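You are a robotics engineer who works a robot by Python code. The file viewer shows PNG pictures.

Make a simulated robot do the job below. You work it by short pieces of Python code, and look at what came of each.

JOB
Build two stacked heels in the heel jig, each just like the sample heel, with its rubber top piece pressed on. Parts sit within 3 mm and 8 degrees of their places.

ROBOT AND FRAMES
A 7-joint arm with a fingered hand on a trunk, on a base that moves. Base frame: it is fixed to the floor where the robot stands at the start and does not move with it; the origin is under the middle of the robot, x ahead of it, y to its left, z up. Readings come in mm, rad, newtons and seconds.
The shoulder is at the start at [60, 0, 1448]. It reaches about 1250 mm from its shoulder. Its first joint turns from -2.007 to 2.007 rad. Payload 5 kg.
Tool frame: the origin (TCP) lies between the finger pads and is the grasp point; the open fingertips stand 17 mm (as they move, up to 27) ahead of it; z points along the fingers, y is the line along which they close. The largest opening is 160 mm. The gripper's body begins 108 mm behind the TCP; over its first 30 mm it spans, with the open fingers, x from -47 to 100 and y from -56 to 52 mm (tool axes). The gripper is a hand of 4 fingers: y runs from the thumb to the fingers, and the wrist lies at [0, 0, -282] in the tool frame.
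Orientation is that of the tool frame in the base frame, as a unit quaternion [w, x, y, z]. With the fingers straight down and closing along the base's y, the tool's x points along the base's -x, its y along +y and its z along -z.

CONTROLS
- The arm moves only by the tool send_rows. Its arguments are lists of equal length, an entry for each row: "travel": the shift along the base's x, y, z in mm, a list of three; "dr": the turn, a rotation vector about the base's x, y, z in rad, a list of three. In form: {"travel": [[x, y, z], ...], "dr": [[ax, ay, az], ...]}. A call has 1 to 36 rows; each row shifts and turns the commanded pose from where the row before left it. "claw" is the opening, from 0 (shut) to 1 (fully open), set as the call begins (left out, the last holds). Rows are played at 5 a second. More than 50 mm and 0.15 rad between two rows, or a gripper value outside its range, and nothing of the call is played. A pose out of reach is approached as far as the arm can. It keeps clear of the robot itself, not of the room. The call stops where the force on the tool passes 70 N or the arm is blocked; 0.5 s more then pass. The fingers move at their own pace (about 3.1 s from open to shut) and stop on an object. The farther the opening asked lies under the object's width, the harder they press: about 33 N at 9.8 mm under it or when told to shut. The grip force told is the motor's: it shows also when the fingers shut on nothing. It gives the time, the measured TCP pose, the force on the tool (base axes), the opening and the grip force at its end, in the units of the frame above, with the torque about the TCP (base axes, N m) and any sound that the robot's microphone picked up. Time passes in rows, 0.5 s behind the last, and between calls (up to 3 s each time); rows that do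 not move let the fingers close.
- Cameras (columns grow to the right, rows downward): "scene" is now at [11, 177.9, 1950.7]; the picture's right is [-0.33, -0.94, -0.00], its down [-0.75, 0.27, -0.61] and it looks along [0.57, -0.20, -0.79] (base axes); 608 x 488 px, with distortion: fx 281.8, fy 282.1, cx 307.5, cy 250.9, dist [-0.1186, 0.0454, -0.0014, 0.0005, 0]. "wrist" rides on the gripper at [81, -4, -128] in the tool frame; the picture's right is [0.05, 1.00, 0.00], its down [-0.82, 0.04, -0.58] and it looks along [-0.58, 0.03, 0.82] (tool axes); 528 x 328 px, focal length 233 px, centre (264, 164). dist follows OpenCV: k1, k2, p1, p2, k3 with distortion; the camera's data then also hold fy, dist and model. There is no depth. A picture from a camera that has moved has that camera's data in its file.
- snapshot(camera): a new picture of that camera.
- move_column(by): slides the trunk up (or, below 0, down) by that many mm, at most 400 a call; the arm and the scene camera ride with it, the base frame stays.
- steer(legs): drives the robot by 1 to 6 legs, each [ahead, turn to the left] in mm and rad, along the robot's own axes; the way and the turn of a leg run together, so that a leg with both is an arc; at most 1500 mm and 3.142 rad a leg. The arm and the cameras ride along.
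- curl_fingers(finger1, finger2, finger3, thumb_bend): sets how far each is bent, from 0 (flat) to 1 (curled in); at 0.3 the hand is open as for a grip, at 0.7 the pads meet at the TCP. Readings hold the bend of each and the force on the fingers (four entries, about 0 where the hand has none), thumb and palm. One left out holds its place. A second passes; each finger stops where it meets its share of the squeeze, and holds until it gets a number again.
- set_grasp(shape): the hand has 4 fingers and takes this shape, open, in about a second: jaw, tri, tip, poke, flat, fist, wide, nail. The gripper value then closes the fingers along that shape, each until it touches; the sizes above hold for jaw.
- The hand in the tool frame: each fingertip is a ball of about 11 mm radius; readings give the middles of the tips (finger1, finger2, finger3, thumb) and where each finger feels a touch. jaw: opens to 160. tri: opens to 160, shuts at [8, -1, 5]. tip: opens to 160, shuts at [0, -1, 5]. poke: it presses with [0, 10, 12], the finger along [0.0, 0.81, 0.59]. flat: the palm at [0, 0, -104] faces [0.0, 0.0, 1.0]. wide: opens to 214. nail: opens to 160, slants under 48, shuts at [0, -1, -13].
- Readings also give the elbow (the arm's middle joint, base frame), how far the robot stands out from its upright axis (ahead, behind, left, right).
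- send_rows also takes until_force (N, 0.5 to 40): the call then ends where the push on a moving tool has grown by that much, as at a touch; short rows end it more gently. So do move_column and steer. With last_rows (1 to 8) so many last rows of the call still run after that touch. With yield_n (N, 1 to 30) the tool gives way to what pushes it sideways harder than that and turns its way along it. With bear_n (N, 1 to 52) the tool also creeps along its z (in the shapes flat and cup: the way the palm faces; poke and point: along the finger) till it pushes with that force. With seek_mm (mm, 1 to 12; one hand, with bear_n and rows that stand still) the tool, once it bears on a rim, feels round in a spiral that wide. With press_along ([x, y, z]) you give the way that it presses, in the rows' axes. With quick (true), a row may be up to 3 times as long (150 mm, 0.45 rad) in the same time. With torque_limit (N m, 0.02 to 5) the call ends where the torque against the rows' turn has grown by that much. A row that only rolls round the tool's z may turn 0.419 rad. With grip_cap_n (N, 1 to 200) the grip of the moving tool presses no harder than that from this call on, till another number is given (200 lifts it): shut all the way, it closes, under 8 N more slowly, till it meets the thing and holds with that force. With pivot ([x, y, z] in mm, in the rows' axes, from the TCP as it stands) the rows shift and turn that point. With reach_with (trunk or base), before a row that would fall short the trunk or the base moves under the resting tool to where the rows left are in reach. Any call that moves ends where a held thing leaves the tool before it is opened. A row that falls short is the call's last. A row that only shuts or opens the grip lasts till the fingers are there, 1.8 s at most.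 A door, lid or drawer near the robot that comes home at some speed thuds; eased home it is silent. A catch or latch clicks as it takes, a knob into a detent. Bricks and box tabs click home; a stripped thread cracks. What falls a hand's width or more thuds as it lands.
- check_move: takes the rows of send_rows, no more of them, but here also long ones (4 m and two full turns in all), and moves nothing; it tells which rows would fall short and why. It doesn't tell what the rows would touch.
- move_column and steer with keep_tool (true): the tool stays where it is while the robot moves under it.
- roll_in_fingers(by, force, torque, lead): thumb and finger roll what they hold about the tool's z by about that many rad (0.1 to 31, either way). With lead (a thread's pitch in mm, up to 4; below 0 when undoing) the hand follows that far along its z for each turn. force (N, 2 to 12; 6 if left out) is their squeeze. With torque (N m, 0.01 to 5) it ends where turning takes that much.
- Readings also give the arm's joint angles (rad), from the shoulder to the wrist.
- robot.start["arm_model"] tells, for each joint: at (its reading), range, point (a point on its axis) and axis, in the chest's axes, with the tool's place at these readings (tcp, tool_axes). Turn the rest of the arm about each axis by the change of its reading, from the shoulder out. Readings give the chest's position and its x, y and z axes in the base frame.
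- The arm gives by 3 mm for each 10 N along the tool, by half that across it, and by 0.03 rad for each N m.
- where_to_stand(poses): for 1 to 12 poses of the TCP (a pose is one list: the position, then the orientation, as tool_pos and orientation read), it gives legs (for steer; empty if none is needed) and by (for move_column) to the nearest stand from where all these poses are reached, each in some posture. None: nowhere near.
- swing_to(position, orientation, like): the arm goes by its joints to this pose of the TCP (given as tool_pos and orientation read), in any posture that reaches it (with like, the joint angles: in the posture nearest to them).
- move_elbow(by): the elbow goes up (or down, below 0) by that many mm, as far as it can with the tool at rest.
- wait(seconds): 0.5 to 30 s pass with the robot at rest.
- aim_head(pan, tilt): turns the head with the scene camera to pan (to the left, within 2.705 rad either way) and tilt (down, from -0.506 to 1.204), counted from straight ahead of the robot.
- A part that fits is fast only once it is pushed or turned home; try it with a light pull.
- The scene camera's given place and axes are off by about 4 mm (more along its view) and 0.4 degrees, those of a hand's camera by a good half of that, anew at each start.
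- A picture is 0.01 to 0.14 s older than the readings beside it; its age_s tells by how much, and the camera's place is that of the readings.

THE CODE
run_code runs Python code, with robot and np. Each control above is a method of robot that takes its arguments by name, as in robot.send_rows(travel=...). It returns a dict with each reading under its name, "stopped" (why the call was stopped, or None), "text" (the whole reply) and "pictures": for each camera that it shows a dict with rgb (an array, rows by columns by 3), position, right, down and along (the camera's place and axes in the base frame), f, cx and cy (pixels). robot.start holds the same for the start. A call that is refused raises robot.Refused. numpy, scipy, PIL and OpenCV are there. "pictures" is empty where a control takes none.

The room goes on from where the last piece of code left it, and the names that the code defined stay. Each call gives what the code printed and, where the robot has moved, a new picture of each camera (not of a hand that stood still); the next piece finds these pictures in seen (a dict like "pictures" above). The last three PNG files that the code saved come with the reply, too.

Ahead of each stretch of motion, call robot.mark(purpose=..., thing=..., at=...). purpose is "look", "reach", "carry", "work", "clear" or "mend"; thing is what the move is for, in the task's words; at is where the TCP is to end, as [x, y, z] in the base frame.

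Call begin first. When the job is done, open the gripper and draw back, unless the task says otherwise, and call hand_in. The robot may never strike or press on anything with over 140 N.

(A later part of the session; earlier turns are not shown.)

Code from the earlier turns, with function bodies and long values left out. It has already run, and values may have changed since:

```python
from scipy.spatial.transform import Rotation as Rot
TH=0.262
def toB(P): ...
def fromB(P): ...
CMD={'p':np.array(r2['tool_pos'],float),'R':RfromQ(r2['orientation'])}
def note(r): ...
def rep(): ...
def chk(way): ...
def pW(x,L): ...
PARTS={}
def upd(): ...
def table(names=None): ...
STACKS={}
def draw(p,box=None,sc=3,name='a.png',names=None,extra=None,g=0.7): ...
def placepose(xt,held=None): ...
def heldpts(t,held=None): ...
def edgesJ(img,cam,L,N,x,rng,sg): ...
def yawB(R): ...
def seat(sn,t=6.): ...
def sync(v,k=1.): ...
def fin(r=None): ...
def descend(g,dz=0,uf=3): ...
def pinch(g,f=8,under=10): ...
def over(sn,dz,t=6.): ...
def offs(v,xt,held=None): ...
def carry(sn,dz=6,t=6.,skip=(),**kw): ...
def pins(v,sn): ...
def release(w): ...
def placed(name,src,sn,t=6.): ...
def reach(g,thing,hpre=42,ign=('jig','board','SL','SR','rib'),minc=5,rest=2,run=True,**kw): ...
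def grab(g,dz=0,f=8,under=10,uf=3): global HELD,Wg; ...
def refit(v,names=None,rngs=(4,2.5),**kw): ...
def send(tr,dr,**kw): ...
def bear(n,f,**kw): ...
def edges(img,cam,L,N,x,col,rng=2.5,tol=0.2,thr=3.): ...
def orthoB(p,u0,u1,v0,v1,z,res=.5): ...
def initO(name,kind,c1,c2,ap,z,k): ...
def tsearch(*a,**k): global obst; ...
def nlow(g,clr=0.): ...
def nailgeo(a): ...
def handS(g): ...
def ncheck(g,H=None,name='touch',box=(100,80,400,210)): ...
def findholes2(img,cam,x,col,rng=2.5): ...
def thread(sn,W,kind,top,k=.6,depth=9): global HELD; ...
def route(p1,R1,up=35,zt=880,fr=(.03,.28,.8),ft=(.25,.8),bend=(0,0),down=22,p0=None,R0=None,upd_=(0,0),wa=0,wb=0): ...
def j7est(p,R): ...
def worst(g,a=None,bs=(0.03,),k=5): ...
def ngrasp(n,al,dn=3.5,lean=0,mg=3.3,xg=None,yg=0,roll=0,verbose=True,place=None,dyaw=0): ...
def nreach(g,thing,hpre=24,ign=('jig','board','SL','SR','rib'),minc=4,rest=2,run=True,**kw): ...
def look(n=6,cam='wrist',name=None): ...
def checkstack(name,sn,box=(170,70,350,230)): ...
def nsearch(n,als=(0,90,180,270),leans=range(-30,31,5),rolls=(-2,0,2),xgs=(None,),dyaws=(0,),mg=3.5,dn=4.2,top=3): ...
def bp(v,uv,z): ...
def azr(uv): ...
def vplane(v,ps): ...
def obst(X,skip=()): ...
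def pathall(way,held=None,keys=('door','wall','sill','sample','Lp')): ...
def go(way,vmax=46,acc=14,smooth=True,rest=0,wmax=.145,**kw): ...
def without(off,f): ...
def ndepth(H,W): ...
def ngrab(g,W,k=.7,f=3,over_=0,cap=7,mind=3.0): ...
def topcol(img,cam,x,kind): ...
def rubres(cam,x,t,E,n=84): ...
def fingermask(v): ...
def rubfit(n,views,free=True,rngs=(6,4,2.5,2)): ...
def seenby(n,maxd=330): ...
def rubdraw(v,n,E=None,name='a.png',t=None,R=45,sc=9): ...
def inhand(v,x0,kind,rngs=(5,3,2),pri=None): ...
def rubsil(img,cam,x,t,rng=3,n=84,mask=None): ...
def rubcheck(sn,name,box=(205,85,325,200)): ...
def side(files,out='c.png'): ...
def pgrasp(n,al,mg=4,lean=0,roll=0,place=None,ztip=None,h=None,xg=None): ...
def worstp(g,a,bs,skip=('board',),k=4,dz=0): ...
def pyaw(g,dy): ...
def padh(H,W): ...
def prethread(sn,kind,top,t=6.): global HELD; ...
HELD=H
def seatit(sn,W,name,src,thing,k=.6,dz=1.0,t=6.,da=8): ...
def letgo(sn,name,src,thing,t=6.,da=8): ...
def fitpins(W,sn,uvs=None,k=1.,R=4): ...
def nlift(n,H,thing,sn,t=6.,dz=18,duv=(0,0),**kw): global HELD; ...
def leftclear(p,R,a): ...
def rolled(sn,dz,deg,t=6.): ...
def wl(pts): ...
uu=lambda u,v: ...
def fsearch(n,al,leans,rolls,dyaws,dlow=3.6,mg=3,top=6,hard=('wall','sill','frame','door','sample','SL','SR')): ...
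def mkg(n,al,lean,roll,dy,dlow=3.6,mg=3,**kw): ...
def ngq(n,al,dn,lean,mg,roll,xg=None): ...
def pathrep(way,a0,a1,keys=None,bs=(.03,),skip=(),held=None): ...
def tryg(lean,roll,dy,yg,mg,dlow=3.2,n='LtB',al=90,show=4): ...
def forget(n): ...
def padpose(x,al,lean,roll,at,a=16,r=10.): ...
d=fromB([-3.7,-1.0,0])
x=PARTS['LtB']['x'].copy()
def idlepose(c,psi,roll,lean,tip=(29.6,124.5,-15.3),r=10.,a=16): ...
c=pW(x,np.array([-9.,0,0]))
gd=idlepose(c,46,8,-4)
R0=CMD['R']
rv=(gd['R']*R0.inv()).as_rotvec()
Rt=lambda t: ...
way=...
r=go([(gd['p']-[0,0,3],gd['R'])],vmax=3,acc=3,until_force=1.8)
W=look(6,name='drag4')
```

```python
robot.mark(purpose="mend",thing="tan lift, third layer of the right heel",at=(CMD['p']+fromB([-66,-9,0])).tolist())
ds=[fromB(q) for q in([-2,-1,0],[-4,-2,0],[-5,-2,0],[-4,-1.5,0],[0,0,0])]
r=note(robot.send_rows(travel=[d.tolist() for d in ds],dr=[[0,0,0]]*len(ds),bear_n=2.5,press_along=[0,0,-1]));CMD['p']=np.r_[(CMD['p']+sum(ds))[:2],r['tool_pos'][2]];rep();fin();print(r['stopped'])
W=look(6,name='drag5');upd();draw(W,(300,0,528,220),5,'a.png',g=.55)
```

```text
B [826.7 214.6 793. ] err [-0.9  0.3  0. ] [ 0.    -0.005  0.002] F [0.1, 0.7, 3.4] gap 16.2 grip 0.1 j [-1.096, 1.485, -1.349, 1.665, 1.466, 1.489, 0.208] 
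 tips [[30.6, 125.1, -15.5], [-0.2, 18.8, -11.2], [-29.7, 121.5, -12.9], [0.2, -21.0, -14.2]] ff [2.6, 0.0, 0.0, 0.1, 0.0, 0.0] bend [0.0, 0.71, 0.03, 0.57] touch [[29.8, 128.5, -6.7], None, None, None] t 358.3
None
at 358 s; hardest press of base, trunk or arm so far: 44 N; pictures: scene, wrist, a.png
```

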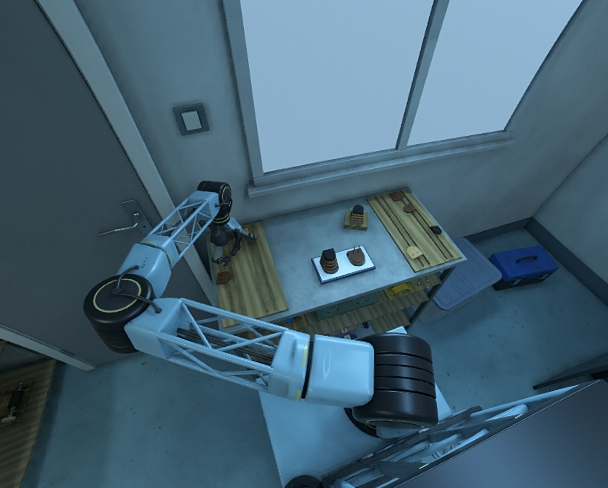

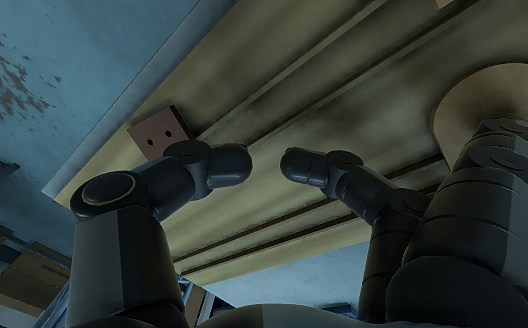

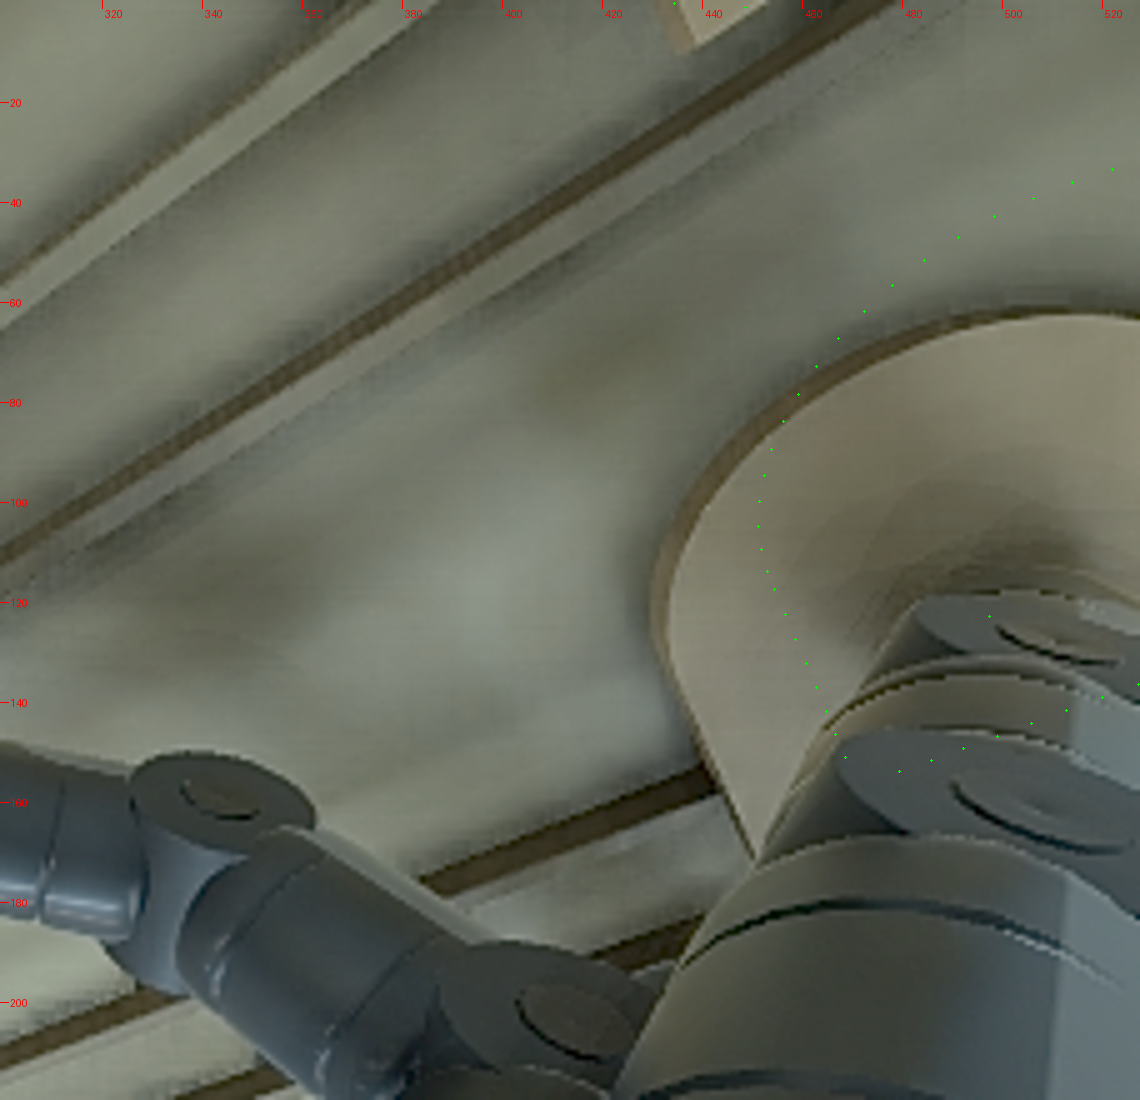

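```python
ds=[fromB([-q,-q*.03,0]) for q in(3,6,8,9,9,8,6,3,0)]
r=note(robot.send_rows(travel=[d.tolist() for d in ds],dr=[[0,0,0]]*len(ds),bear_n=2.5,press_along=[0,0,-1]));CMD['p']=np.r_[(CMD['p']+sum(ds))[:2],r['tool_pos'][2]];rep();fin();print(r['stopped'])
x=PARTS['LtB']['x'].copy();x[:3]=fromB([953.5-65,147-7,782.1]);x[5]=np.radians(-8.5);PARTS['LtB']['x']=x
W=look(6,name='drag6');upd();draw(W,(300,0,528,220),5,'a.png',g=.55)
```

```text
B [775.7 214.  793. ] err [0.1 1.2 0. ] [-0.    -0.001 -0.001] F [0.5, 0.0, -0.2] gap 16.2 grip 0.0 j [-1.176, 1.45, -1.326, 1.81, 1.461, 1.452, 0.155] 
 tips [[30.3, 127.7, -17.1], [-0.2, 18.8, -11.2], [-29.7, 121.5, -12.9], [0.2, -21.0, -14.2]] ff [0.4, 0.1, 0.0, 0.0, 0.0, 0.0] bend [0.0, 0.71, 0.02, 0.57] touch [[29.7, 131.4, -8.9], None, None, None] t 360.6
None
at 361 s; hardest press of base, trunk or arm so far: 44 N; pictures: scene, wrist, a.png
```

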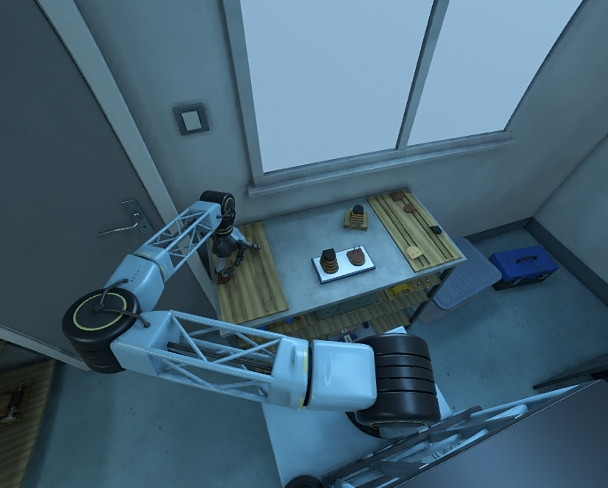

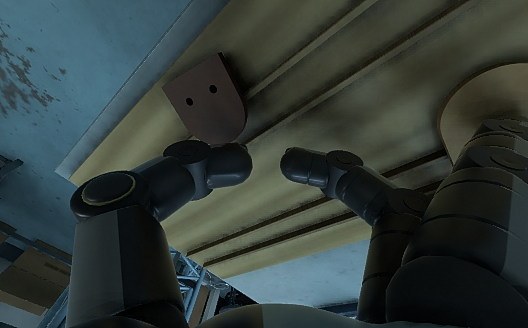

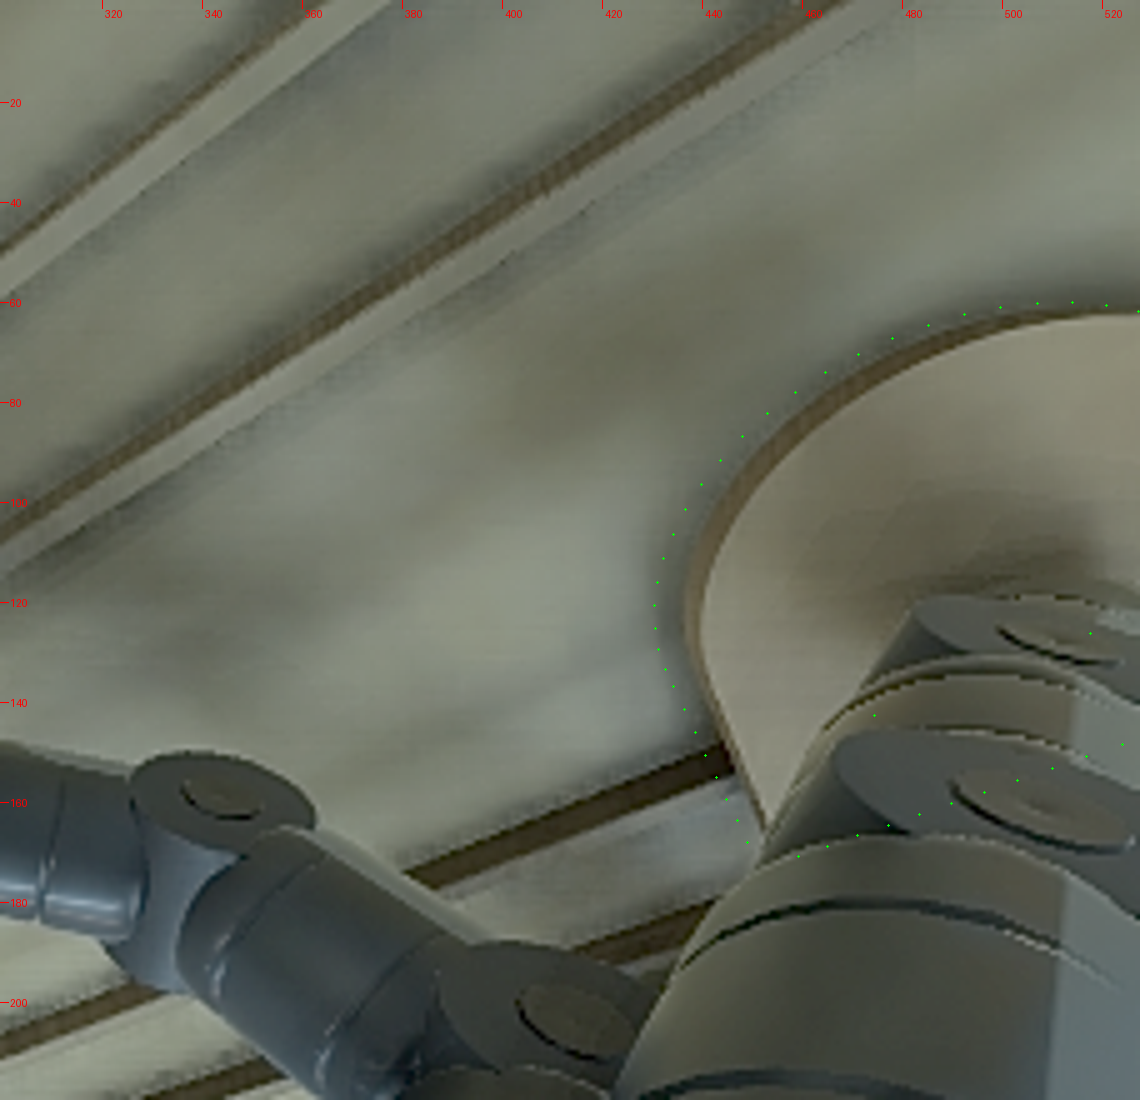

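```python
x=PARTS['LtB']['x'].copy();x[:3]=fromB([891.5,139,782.1]);PARTS['LtB']['x']=x
g=tryg(2,1.5,0,0,2.3,show=7)
R0=CMD['R'];rv=(g['R']*R0.inv()).as_rotvec();Rt=lambda t:Rot.from_rotvec(rv*t)*R0
way=[(CMD['p']+fromB([6,-3,24]),Rt(.05)),(fromB([845,178,826]),Rt(.6)),(g['p']+fromB([-4,2,38]),Rt(.98)),(g['p']+[0,0,22],g['R'])]
res=pathrep(way,16,g['ao']);chk(way)
assert min(v[0] for k,v in res.items() if v[1]>.02)>4
robot.mark(purpose="reach",thing="tan lift, third layer of the right heel",at=g['p'].tolist())
r=go(way,vmax=24,acc=7,wmax=.12,claw=g['ao']/160,rest=2);fin()
W=look(8,name='preLtB2');refit(W,names=['LtB','LtA'],rngs=(8,5,3,2.5));table(['LtB','LtA']);sync(W,0);draw(W,None,2.4,'a.png',g=.6)
```

```text
lean 2 roll 1.5 dy 0 yg 0 ao 52.4 B [892.  151.6 776.4] nails in part frame [[18.3, 0.1, -6.5], [-45.3, 0.1, -4.7]]
    (-1.1, 'rib', 17, [0.0, -60.0, -24.0, 17.0], [894.0, 214.0, 792.0])
    (0.0, 'board', 5, [-6.0, -33.0, 1.0, 1.0], [887.0, 184.0, 771.0])
    (0.1, 'board', 1, [0.0, -32.0, 2.0, 1.0], [893.0, 183.0, 771.0])
    (0.1, 'rib', 16, [0.0, -49.0, -18.0, 14.0], [893.0, 203.0, 788.0])
    (0.4, 'board', 15, [0.0, -38.0, -11.0, 12.0], [893.0, 191.0, 783.0])
    (4.7, 'rib', 6, [0.0, 37.0, -8.0, 10.0], [890.0, 116.0, 789.0])
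    (26.6, 'LtA', 17, [0.0, -60.0, -24.0, 17.0], [894.0, 214.0, 792.0])
[('LtB', (-4.8, 0.0, 24)), ('rib', (3.4, 0.0, 25)), ('board', (6.2, 0.0, 24)), ('Lb2', (9.1, 0.0, 1)), ('wall', (27.1, 1.0, 54)), ('LtA', (33.8, 1.0, 17)), ('sill', (41.1, 0.97, 32))]
every row is in reach
fingertips at the last pose, as now bent (base frame): [[879.0, 263.0, 833.0], [826.0, 361.0, 811.0], [819.0, 254.0, 825.0], [817.0, 400.0, 809.0]]
B [891.9 151.2 798.3] err [-0.1 -0.4 -0.1] [ 0.003 -0.003  0.001] F [0.0, -0.2, -0.8] gap 51.0 grip 0.0 j [-1.072, 1.553, -1.436, 1.639, 1.471, 1.339, 1.056] 
 tips [[30.1, 123.9, -13.6], [0.6, 37.2, -8.0], [-30.0, 123.2, -12.5], [-0.4, -39.2, -10.8]] ff [0.0, 0.0, 0.0, 0.0, 0.1, 0.1] bend [0.01, 0.6, 0.02, 0.46] touch None t 363.6
{'LtB': (73, 2, 0.29), 'LtA': (56, 2, 0.3)} HE [ 1.5566 -1.4445 -1.6512  0.0005  0.0019  0.0013 -0.0766]
LtB  [890.7 135.9 782.7] yaw -94.3 tilt rx,ry [ 0.2 -9.7] wld [53.5 59.1 16. ] sd [0.82 0.14] [0.5 0.5]
LtA  [951.8 247.8 781.9] yaw 178.5 tilt rx,ry [16.1  0.1] wld [45.3 48.7 16. ] sd [0.31 0.09] [0.1 0.1]
true-cmd [-0.09  0.03 -1.17] [ 0.0017 -0.0029  0.0001]
at 364 s; hardest press of base, trunk or arm so far: 44 N; pictures: scene, wrist, a.png
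```

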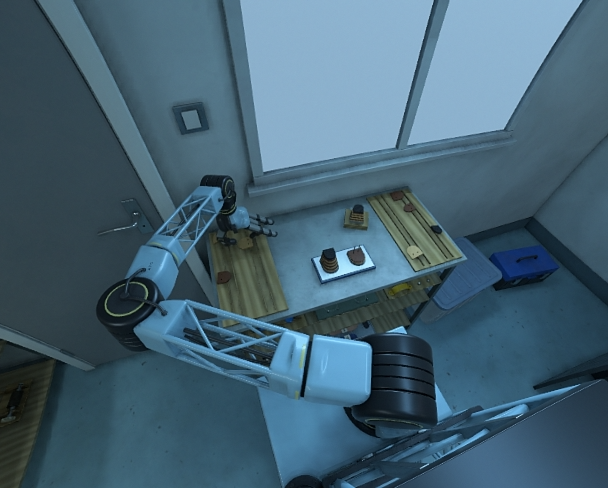

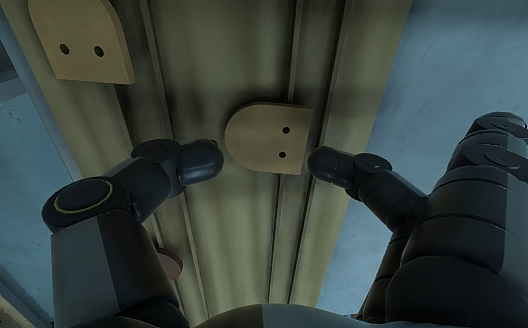

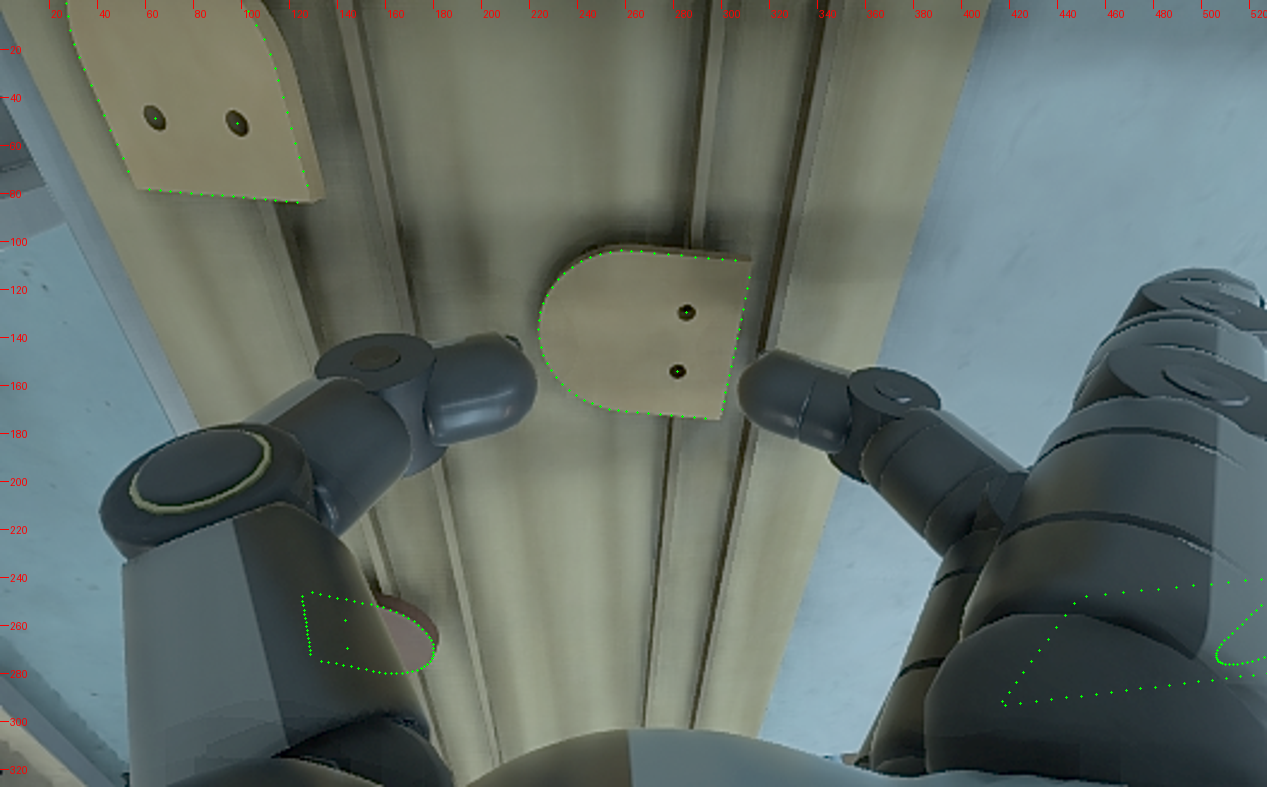

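```python
g=tryg(1,2.5,0,1,2.6,show=5)
sync(W,.65)
r=go([(g['p']-[0,0,1.0],g['R'])],vmax=4.5,acc=3,until_force=2);fin()
W,H=ncheck(g)
```

```text
lean 1 roll 2.5 dy 0 yg 1 ao 52.7 B [892.6 148.4 776.9] nails in part frame [[18.6, 1.1, -7.4], [-45.7, 1.1, -4.4]]
    (-0.8, 'rib', 17, [0.0, -60.0, -24.0, 17.0], [897.0, 211.0, 793.0])
    (0.0, 'board', 1, [0.0, -32.0, 2.0, 1.0], [895.0, 180.0, 771.0])
    (0.0, 'board', 5, [-6.0, -33.0, 2.0, 1.0], [889.0, 182.0, 771.0])
    (0.3, 'board', 4, [6.0, -33.0, 2.0, 1.0], [902.0, 181.0, 771.0])
    (2.5, 'rib', 16, [0.0, -49.0, -17.0, 14.0], [896.0, 199.0, 788.0])
true-cmd [-0.09  0.03 -1.17] [ 0.0017 -0.0029  0.0001]
STOPPED stopped in row 6: the force on the tool changed by as much as was asked; the commanded pose now lies on the row's line, as far along as the tool got
B [892.8 149.9 778.3] err [ 0.2  1.1 -0.2] [-0.002  0.006  0.004] F [-0.3, -0.6, 0.6] gap 51.0 grip 0.2 j [-1.054, 1.58, -1.424, 1.609, 1.475, 1.349, 1.094] 
 tips [[30.1, 123.9, -13.6], [0.6, 37.2, -8.0], [-30.0, 123.2, -12.5], [-0.4, -39.2, -10.8]] ff [0.1, 0.1, 0.0, 0.0, 1.2, 0.1] bend [0.01, 0.6, 0.02, 0.45] touch [None, None, None, [-0.2, -64.6, -6.7]] t 365.5
inhand p [-1.22 12.52 -3.55] yaw,rx,ry [-89.8  -0.6  -1.6] chg [ 0.8 -1.8 -0.4] [0.2 0.5 0.6] n 58 2 rms 0.35 sd [0.23 0.07 0.37] [0.3 0.4 0.4] holes [[285.54, 144.41, 2.52], [282.51, 170.28, 2.51]]
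finger nail depth 6.2 edge gap 3.2 at [19.2  1.2] pad centre h 3.8
thumb nail depth 3.9 edge gap 1.6 at [-44.7   1.4] pad centre h 8.7
at 365 s; hardest press of base, trunk or arm so far: 44 N; pictures: scene, wrist, a.png
```

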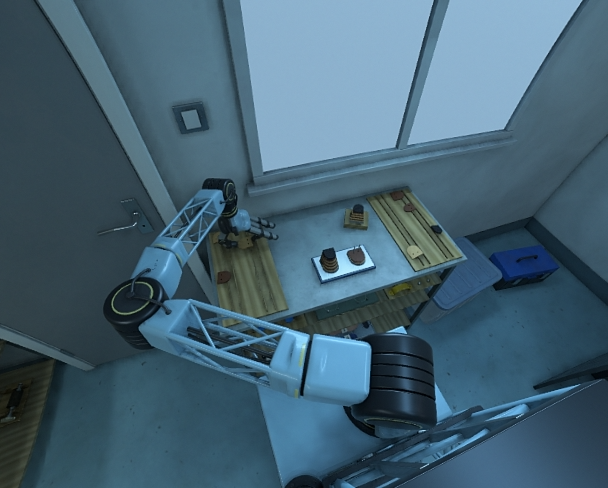

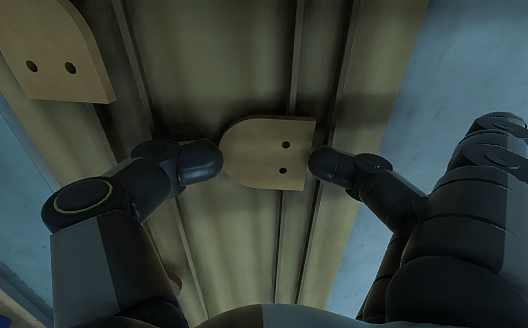

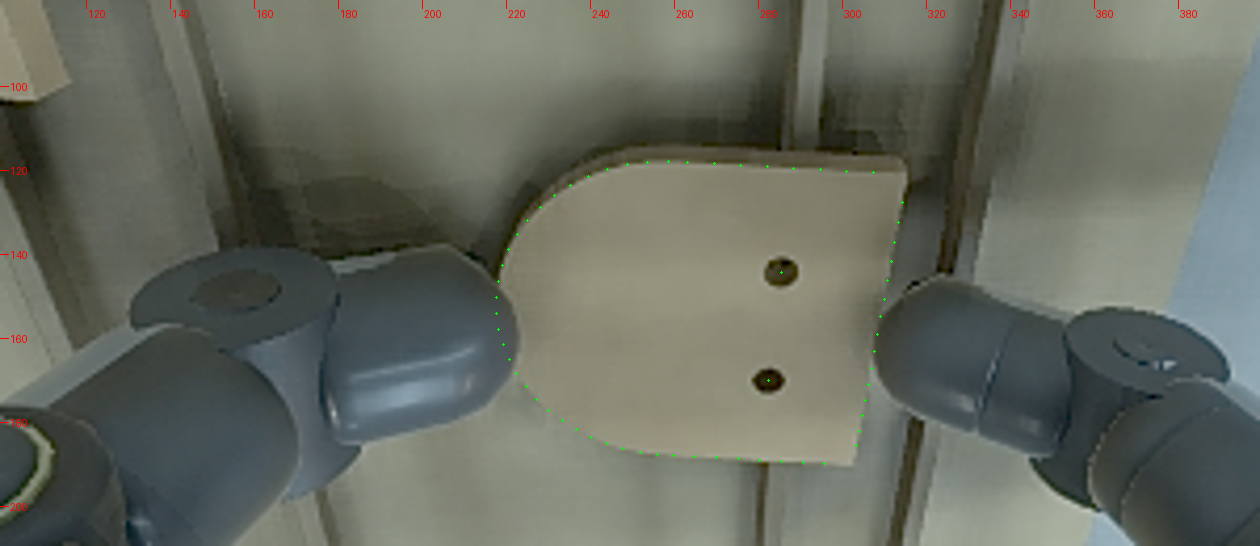

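```python
d=fromB([0,-2,-.3]);r=note(robot.send_rows(travel=[d.tolist()]*2+[[0,0,0]]*2,dr=[[0,0,0]]*4,bear_n=3,press_along=[0,0,-1]));CMD['p']=np.r_[(CMD['p']+2*d)[:2],r['tool_pos'][2]];rep();fin();print(r['stopped'])
W,H=ncheck(g,H)
```

```text
B [892.5 144.8 775.8] err [-0.1  0.   0. ] [-0.002  0.006  0.004] F [0.7, -0.4, 2.4] gap 51.7 grip 0.1 j [-1.051, 1.58, -1.421, 1.613, 1.475, 1.344, 1.089] 
 tips [[30.1, 123.9, -13.6], [0.6, 37.2, -8.0], [-30.0, 123.2, -12.5], [-0.3, -38.7, -12.2]] ff [0.1, 1.0, 0.1, 0.0, 1.9, 0.0] bend [0.01, 0.6, 0.02, 0.42] touch [None, [-0.4, 28.1, -5.8], None, [-2.3, -29.8, -3.3]] t 366.8
None
inhand p [-1.33 12.61 -5.78] yaw,rx,ry [-89.2  -0.9  -2.9] chg [-0.1  0.1 -2.2] [-0.3 -1.3  0.6] n 60 2 rms 0.62 sd [0.21 0.07 0.32] [0.3 0.4 0.4] holes [[285.7, 146.36, 2.51], [283.0, 172.38, 2.5]]
finger nail depth 9.0 edge gap 3.1 at [19.   1.2] pad centre h 1.0
thumb nail depth 3.9 edge gap 1.6 at [-44.7   2.1] pad centre h 9.0
at 367 s; hardest press of base, trunk or arm so far: 44 N; pictures: scene, wrist, a.png
```

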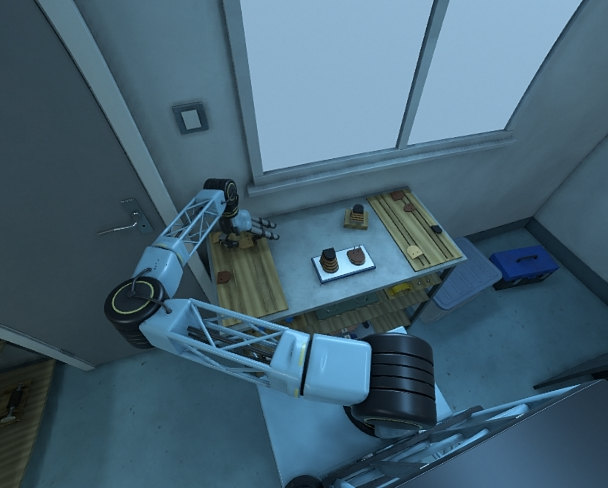

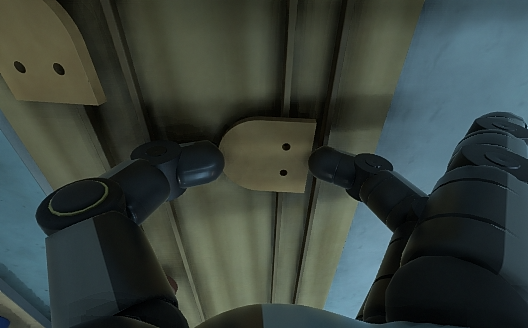

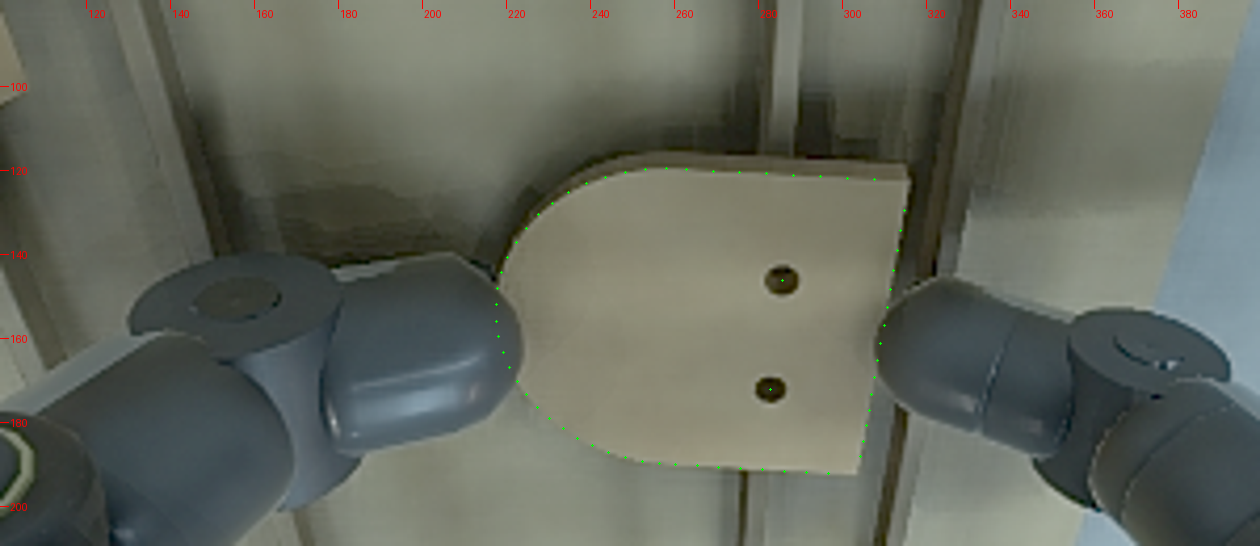

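```python
r=bear(7,2,claw=g['ask']/160,grip_cap_n=7)
W,H=ncheck(g,H,name='grip');padh(H,W)
```

```text
B [892.2 144.5 776.3] err [-0.4 -0.2  0. ] [0.    0.006 0.004] F [0.7, 0.9, 2.0] gap 51.0 grip 4.6 j [-1.051, 1.578, -1.421, 1.613, 1.475, 1.344, 1.087] 
 tips [[29.9, 108.2, -2.1], [-0.7, 36.5, -8.3], [-29.7, 107.0, -2.2], [0.6, -36.8, -12.0]] ff [0.1, 3.5, 0.0, 0.1, 5.0, 0.1] bend [0.14, 0.6, 0.17, 0.44] touch [None, [0.3, 28.2, -6.4], None, [-2.8, -30.6, -0.8]] t 368.5
 stopped None
inhand p [-1.16 12.69 -5.85] yaw,rx,ry [-89.   -1.4  -3.5] chg [ 0.2  0.1 -0.1] [-0.5 -0.6  0.2] n 56 2 rms 0.34 sd [0.22 0.07 0.35] [0.3 0.4 0.4] holes [[285.8, 146.16, 2.52], [283.14, 172.24, 2.45]]
finger nail depth 8.7 edge gap 2.0 at [18.  1.] pad centre h 1.0
thumb nail depth 3.6 edge gap -0.5 at [-42.6   2. ] pad centre h 9.2
finger pad centre h 1.0 gap -2.0 at [23.9 -0. ]
thumb pad centre h 9.2 gap -1.0 at [-49.    2.4]
at 369 s; hardest press of base, trunk or arm so far: 44 N; pictures: scene, wrist, a.png
```

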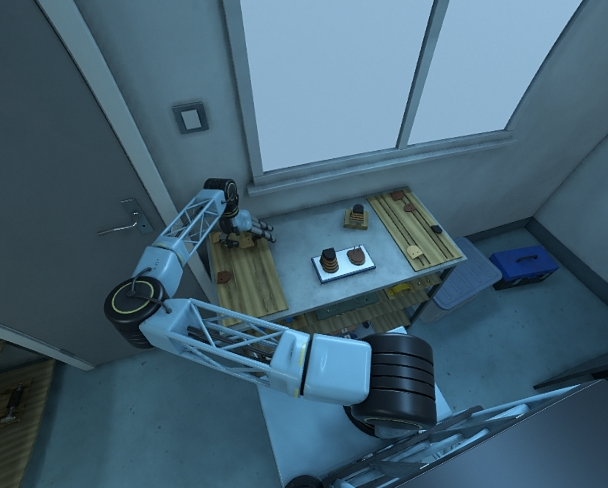

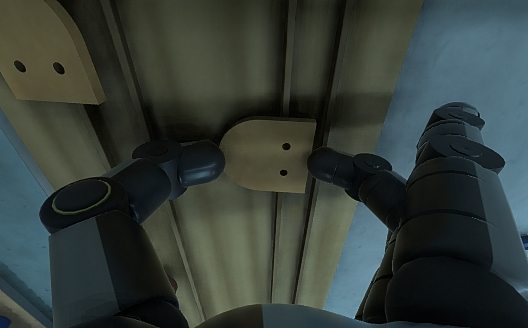

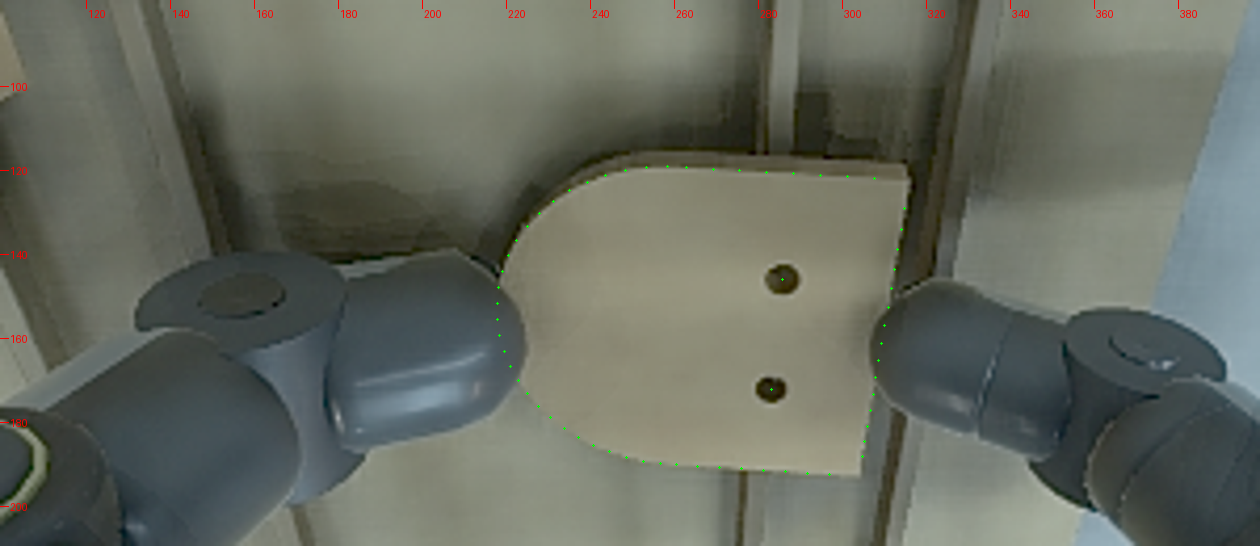

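```python
W=nlift('LtB',H,"tan lift, third layer of the right heel",'SR',dz=18);padh(HELD,W)
```

```text
B [893.  144.8 793.3] err [ 0.4  0.1 -1. ] [-0.002  0.006  0.004] F [-0.7, -0.1, -0.5] gap 51.4 grip 7.0 j [-1.052, 1.555, -1.431, 1.618, 1.45, 1.353, 1.086] 
 tips [[30.3, 102.4, 0.3], [0.0, 36.3, -8.3], [-30.2, 96.1, 3.7], [0.6, -36.8, -12.0]] ff [0.1, 4.9, 0.0, 0.0, 5.4, 0.0] bend [0.2, 0.6, 0.26, 0.45] touch [None, [-0.6, 27.8, -4.3], None, [-5.0, -29.9, 0.3]] t 370.0
inhand p [-1.2  12.91 -5.12] yaw,rx,ry [-89.2  -3.3  -2.8] chg [-0.   0.2  0.7] [-2.   0.7 -0.1] n 55 2 rms 0.49 sd [0.24 0.08 0.39] [0.3 0.4 0.4] holes [[286.14, 145.33, 2.46], [283.38, 172.1, 2.51]]
finger nail depth 7.8 edge gap 1.8 at [17.8  1.4] pad centre h 2.1
thumb nail depth 3.5 edge gap -0.2 at [-42.9   2.1] pad centre h 9.5
finger pad centre h 2.1 gap -2.2 at [23.5  0.7]
thumb pad centre h 9.5 gap -0.7 at [-49.3   2. ]
at 370 s; hardest press of base, trunk or arm so far: 44 N; pictures: scene, wrist, a.png
```

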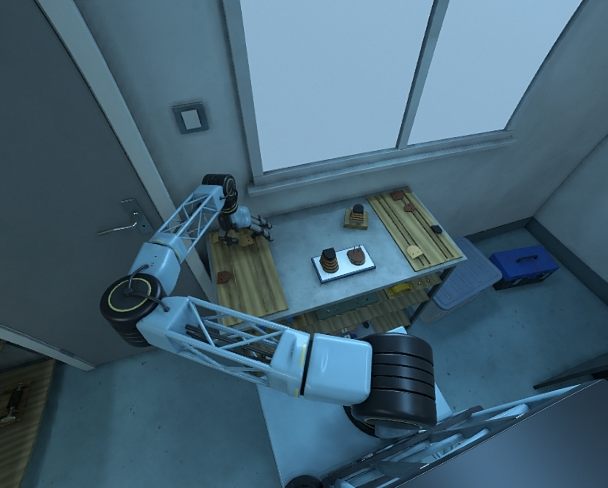

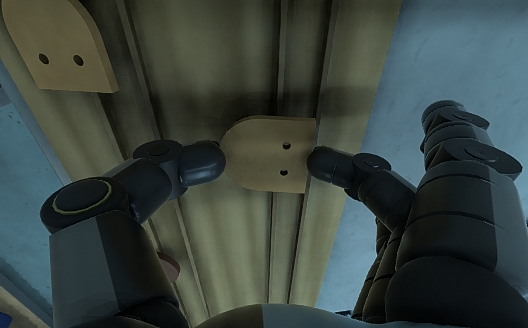

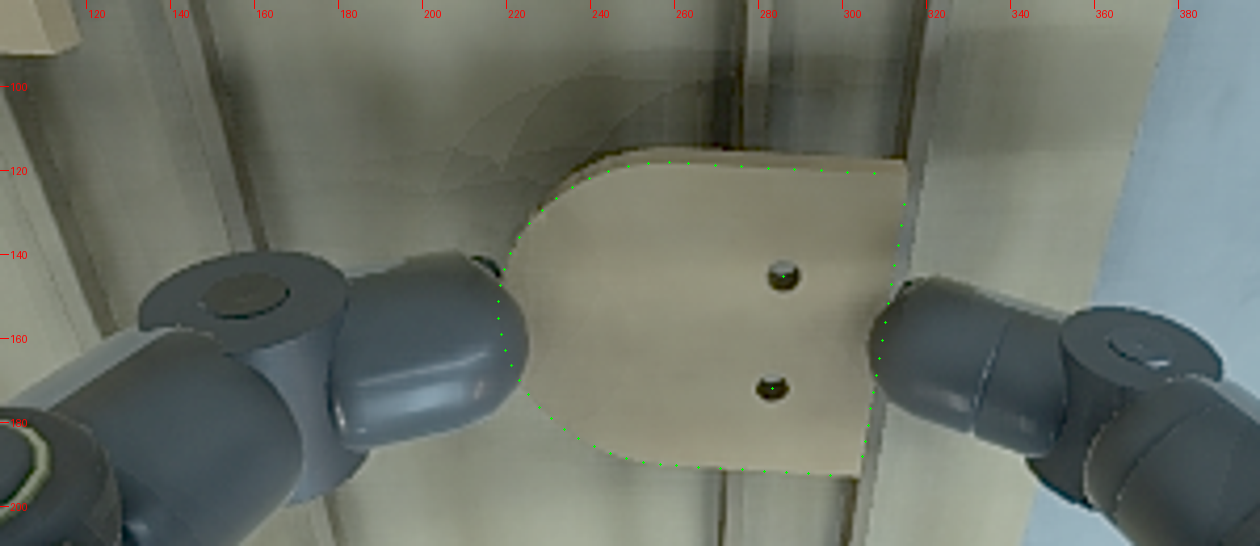

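```python
sync(W,.7);way,pc=carry('SR',dz=7,up=45,zt=885)
pathrep(way,52,52,held=heldpts(6));chk(way)
pp,pRr=placepose(seat('SR'));print('place clear',leftclear(pp,pRr,58));worst(dict(p=pp,R=pRr,n='none'),a=52,bs=(.03,.27),k=4)
assert pc[0][1][0]>3
r=go(way,vmax=36,acc=10,rest=2);fin()
W=prethread('SR','tan',['R2'])
```

```text
true-cmd [-0.31  0.1  -1.04] [-0.0029  0.0049  0.004 ]
roll 1.92 (j5+j7 now 2.54) -> -0.4 turn 91 res [11. -0.  0.]
[('board', (12.3, 0.0)), ('rib', (14.8, 0.0)), ('SR', (15.0, 1.0)), ('wall', (23.9, 0.0))] 16
[('SR', (14.8, 1.0, 6)), ('rib', (15.7, 0.0, 93)), ('board', (16.8, 0.0, 100)), ('wall', (23.9, 0.0, 54)), ('LtA', (31.7, 0.0, 17)), ('sill', (34.5, 0.13, 27)), ('sample', (40.8, 1.0, 25)), ('SL', (41.2, 0.71, 101)), ('frame', (42.3, 0.24, 54))]
every row is in reach
fingertips at the last pose, as now bent (base frame): [[809.0, 1.0, 842.0], [751.0, -44.0, 852.0], [815.0, -59.0, 835.0], [680.0, -60.0, 860.0]]
place clear (62.2, [30.0, 70.0, -60.0, 15.0])
    (0.8, 'SR', 6, [0.0, 36.0, -8.0, 10.0], [714.0, -236.0, 805.0])
    (1.0, 'SR', 1, [0.0, -32.0, 1.0, 1.0], [646.0, -233.0, 799.0])
    (1.0, 'SR', 5, [-6.0, -33.0, 1.0, 1.0], [644.0, -240.0, 799.0])
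    (14.1, 'board', 27, [-30.0, 94.0, 6.0, 10.0], [769.0, -268.0, 786.0])
B [ 679.1 -234.5  846.3] err [ 1.9 -0.1 -0.1] [ 0.001  0.004 -0.006] F [0.3, -0.5, 0.2] gap 51.5 grip 6.9 j [-0.529, 1.312, -1.363, 2.114, 1.398, 1.326, -1.482] 
 tips [[30.2, 94.7, 4.3], [0.0, 36.3, -8.3], [-30.1, 93.3, 5.2], [0.6, -36.8, -12.0]] ff [0.0, 4.9, 0.0, 0.0, 5.2, 0.0] bend [0.27, 0.6, 0.27, 0.45] touch [None, [-0.1, 28.9, -4.5], None, [-4.4, -30.2, 0.6]] t 374.3
inhand p [-1.14 13.   -5.  ] yaw,rx,ry [-88.9  -3.6  -3. ] chg [0.1 0.1 0.1] [-0.2 -0.2  0.2] n 53 2 rms 0.51 sd [0.21 0.09 0.34] [0.3 0.4 0.4] holes [[286.36, 145.08, 2.52], [283.59, 171.83, 2.57]]
{'J': (30, 0, 0.23), 'JL': (14, 0, 0.29)} HE [ 1.555  -1.4515 -1.6511  0.0005  0.0019  0.0013 -0.074 ]
part vs target [-0.01 -0.26  6.11] rot(part axes) [-0.03  0.07 -0.11]
true-cmd [-0.11 -0.23 -0.7 ] [ 0.0018  0.0048 -0.0062]
at 374 s; hardest press of base, trunk or arm so far: 44 N; pictures: scene, wrist, a.png
```

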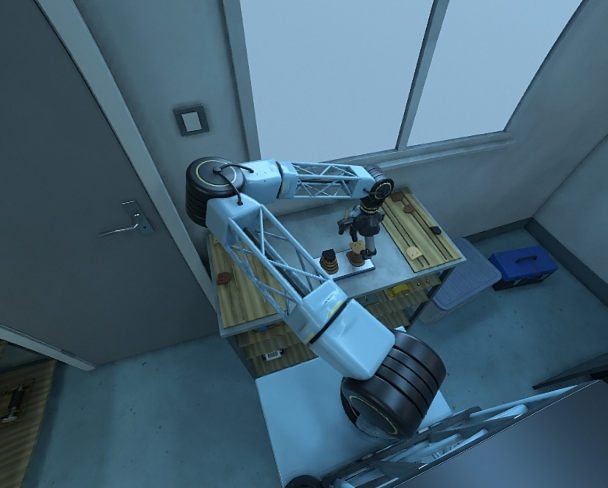

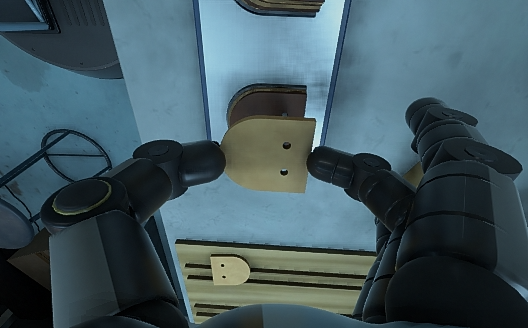

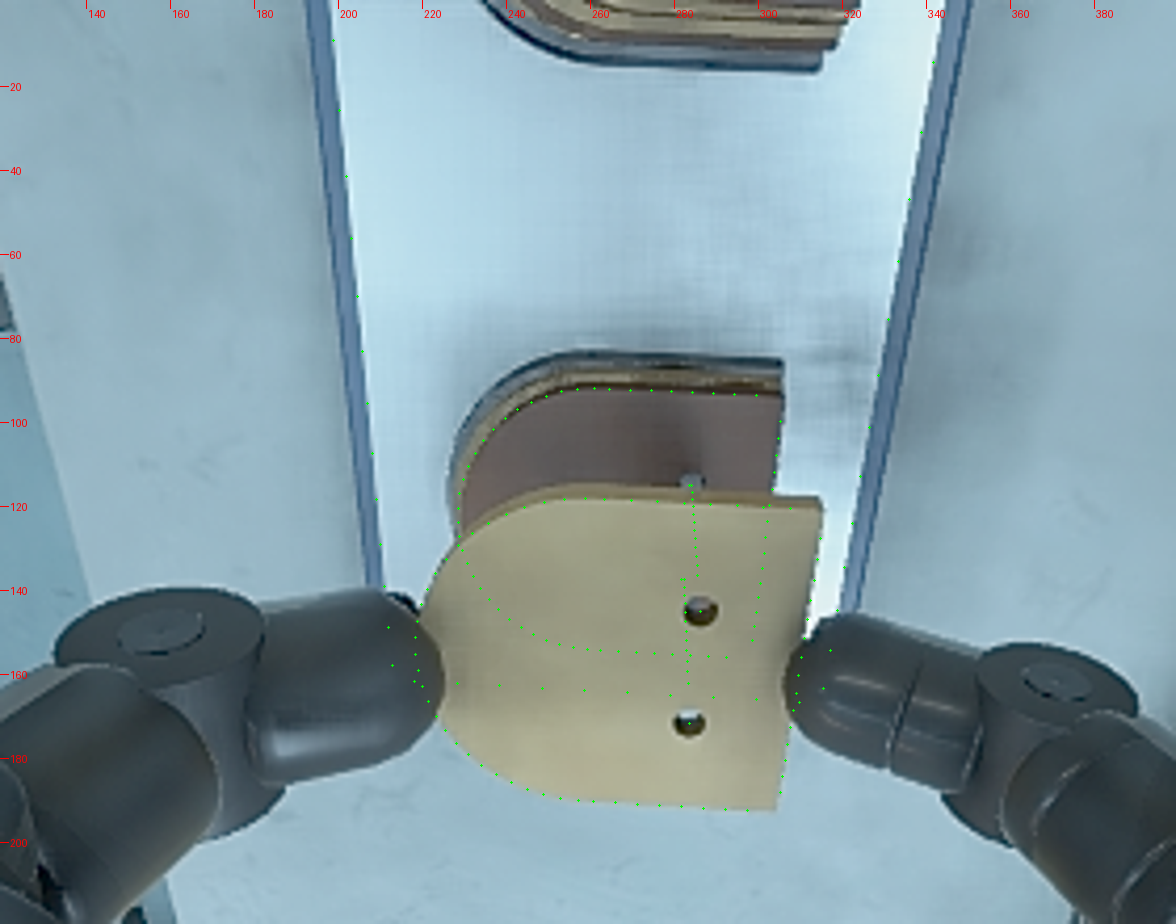

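```python
robot.mark(purpose="carry",thing="tan lift, third layer of the right heel",at=placepose(seat('SR'))[0].tolist())
W=thread('SR',W,'tan',['R2'])
```

```text
true-cmd [-0.11 -0.23 -0.7 ] [ 0.0018  0.0048 -0.0062]
B [ 678.5 -235.1  830.3] err [ 1.3 -0.6 -0.3] [-0.001 -0.    -0.002] F [0.5, -0.4, -0.1] gap 51.5 grip 7.1 j [-0.522, 1.323, -1.337, 2.11, 1.417, 1.309, -1.484] 
 tips [[30.2, 94.7, 4.3], [0.0, 36.3, -8.3], [-30.1, 93.3, 5.2], [0.6, -36.8, -12.0]] ff [0.1, 4.9, 0.0, 0.0, 5.3, 0.1] bend [0.27, 0.6, 0.27, 0.45] touch [None, [-0.1, 29.0, -5.5], None, [-5.2, -29.8, 1.2]] t 375.9
stopped None
inhand p [-1.15 12.97 -5.04] yaw,rx,ry [-88.9  -3.6  -3.1] chg [-0. -0. -0.] [-0.  -0.1  0.1] n 52 2 rms 0.38 sd [0.22 0.08 0.36] [0.3 0.4 0.4] holes [[286.19, 145.21, 2.6], [283.59, 171.88, 2.61]]
{'J': (29, 0, 0.21), 'JL': (18, 0, 0.28)} HE [ 1.5531 -1.4539 -1.6511  0.0005  0.0019  0.0013 -0.0755]
part vs target [ 1.09  0.06 -8.31] rot(part axes) [-0.05  0.01 -0.07]
true-cmd [1.09 0.08 0.69] [-0.0009  0.     -0.0013]
at 376 s; hardest press of base, trunk or arm so far: 44 N; pictures: scene, wrist, a.png
```

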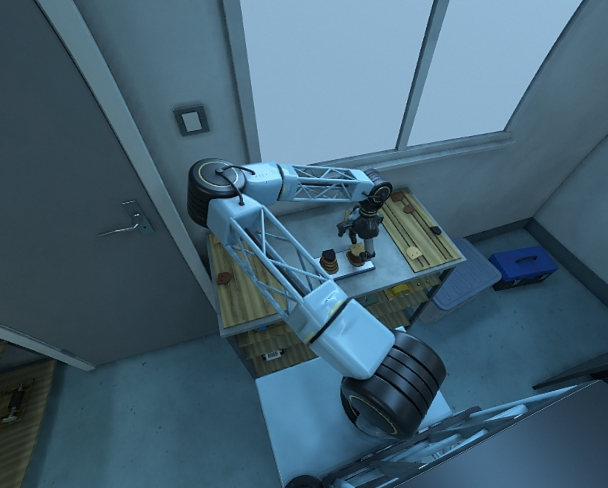

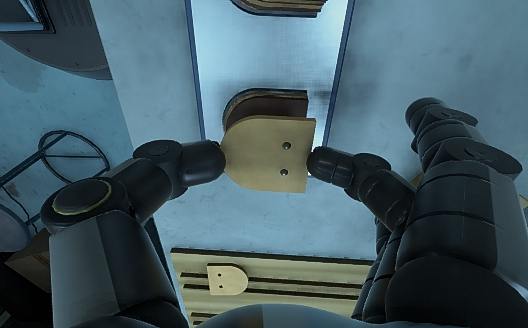

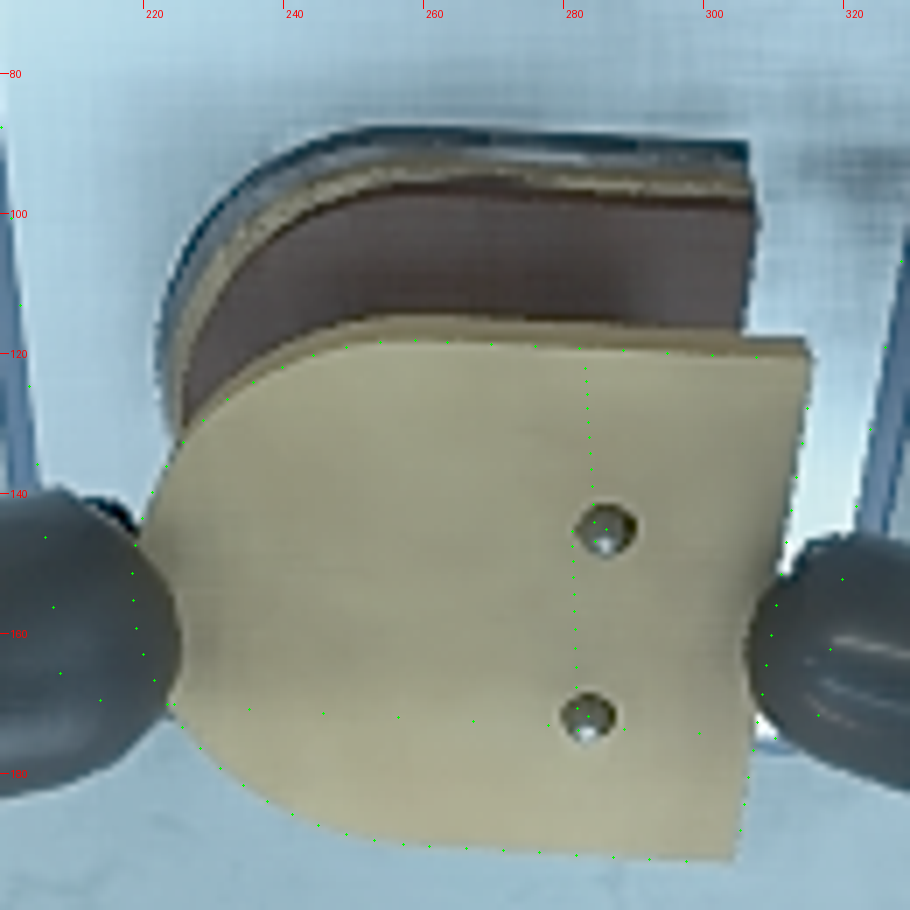

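```python
W=seatit('SR',W,'R3','LtB',"tan lift, third layer of the right heel",k=.5,da=6)
fitpins(W,'SR');print(STACKS['SR'][1])
```

```text
true-cmd [1.09 0.08 0.69] [-0.0009  0.     -0.0013]
B [ 679.5 -234.2  799.9] err [2.4 0.2 0.3] [-0.001 -0.    -0.002] F [0.3, -0.2, 0.2] gap 51.5 grip 6.9 j [-0.51, 1.365, -1.293, 2.105, 1.477, 1.292, -1.501] 
 tips [[30.2, 94.7, 4.3], [0.0, 36.3, -8.3], [-30.1, 93.3, 5.2], [0.6, -36.8, -12.0]] ff [0.0, 4.9, 0.0, 0.0, 5.3, 0.0] bend [0.27, 0.6, 0.27, 0.45] touch [None, [0.5, 29.3, -4.6], None, [-5.2, -29.6, 0.8]] t 378.0
above seat [2.4 0.2 1.3]
B [ 678.1 -235.   804.4] err [ 1.  -0.5  0.4] [-0.001 -0.    -0.002] F [-1.2, 0.4, 0.6] gap 55.6 grip 0.1 j [-0.511, 1.358, -1.299, 2.107, 1.47, 1.293, -1.497] 
 tips [[30.0, 109.9, -4.0], [0.5, 38.2, -4.3], [-30.1, 110.5, -4.4], [-0.6, -39.6, -6.6]] ff [0.0, 0.0, 0.0, 0.0, 0.0, 0.0] bend [0.14, 0.58, 0.15, 0.45] touch None t 379.1
{'J': (29, 0, 0.18), 'JL': (19, 0, 0.25)} HE [ 1.5506 -1.4582 -1.6511  0.0005  0.0019  0.0013 -0.0748]
true-cmd [-0.01 -0.05  0.25] [-0.0008 -0.0004 -0.0018]
seat holes at [[285.9, 141.0], [283.5, 167.2]]
pins seen [[284.6, 202.0], [288.0, 173.5]] pred [[284.9, 200.6], [288.0, 170.9]] shift [-0.02 -1.35  0.  ] -0.18 res [ 0.3  1.6 -0.3 -1.4 -0.4] -> [ 690.28 -237.83  784.81]
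18.0
at 379 s; hardest press of base, trunk or arm so far: 44 N; pictures: scene, wrist, a.png
```

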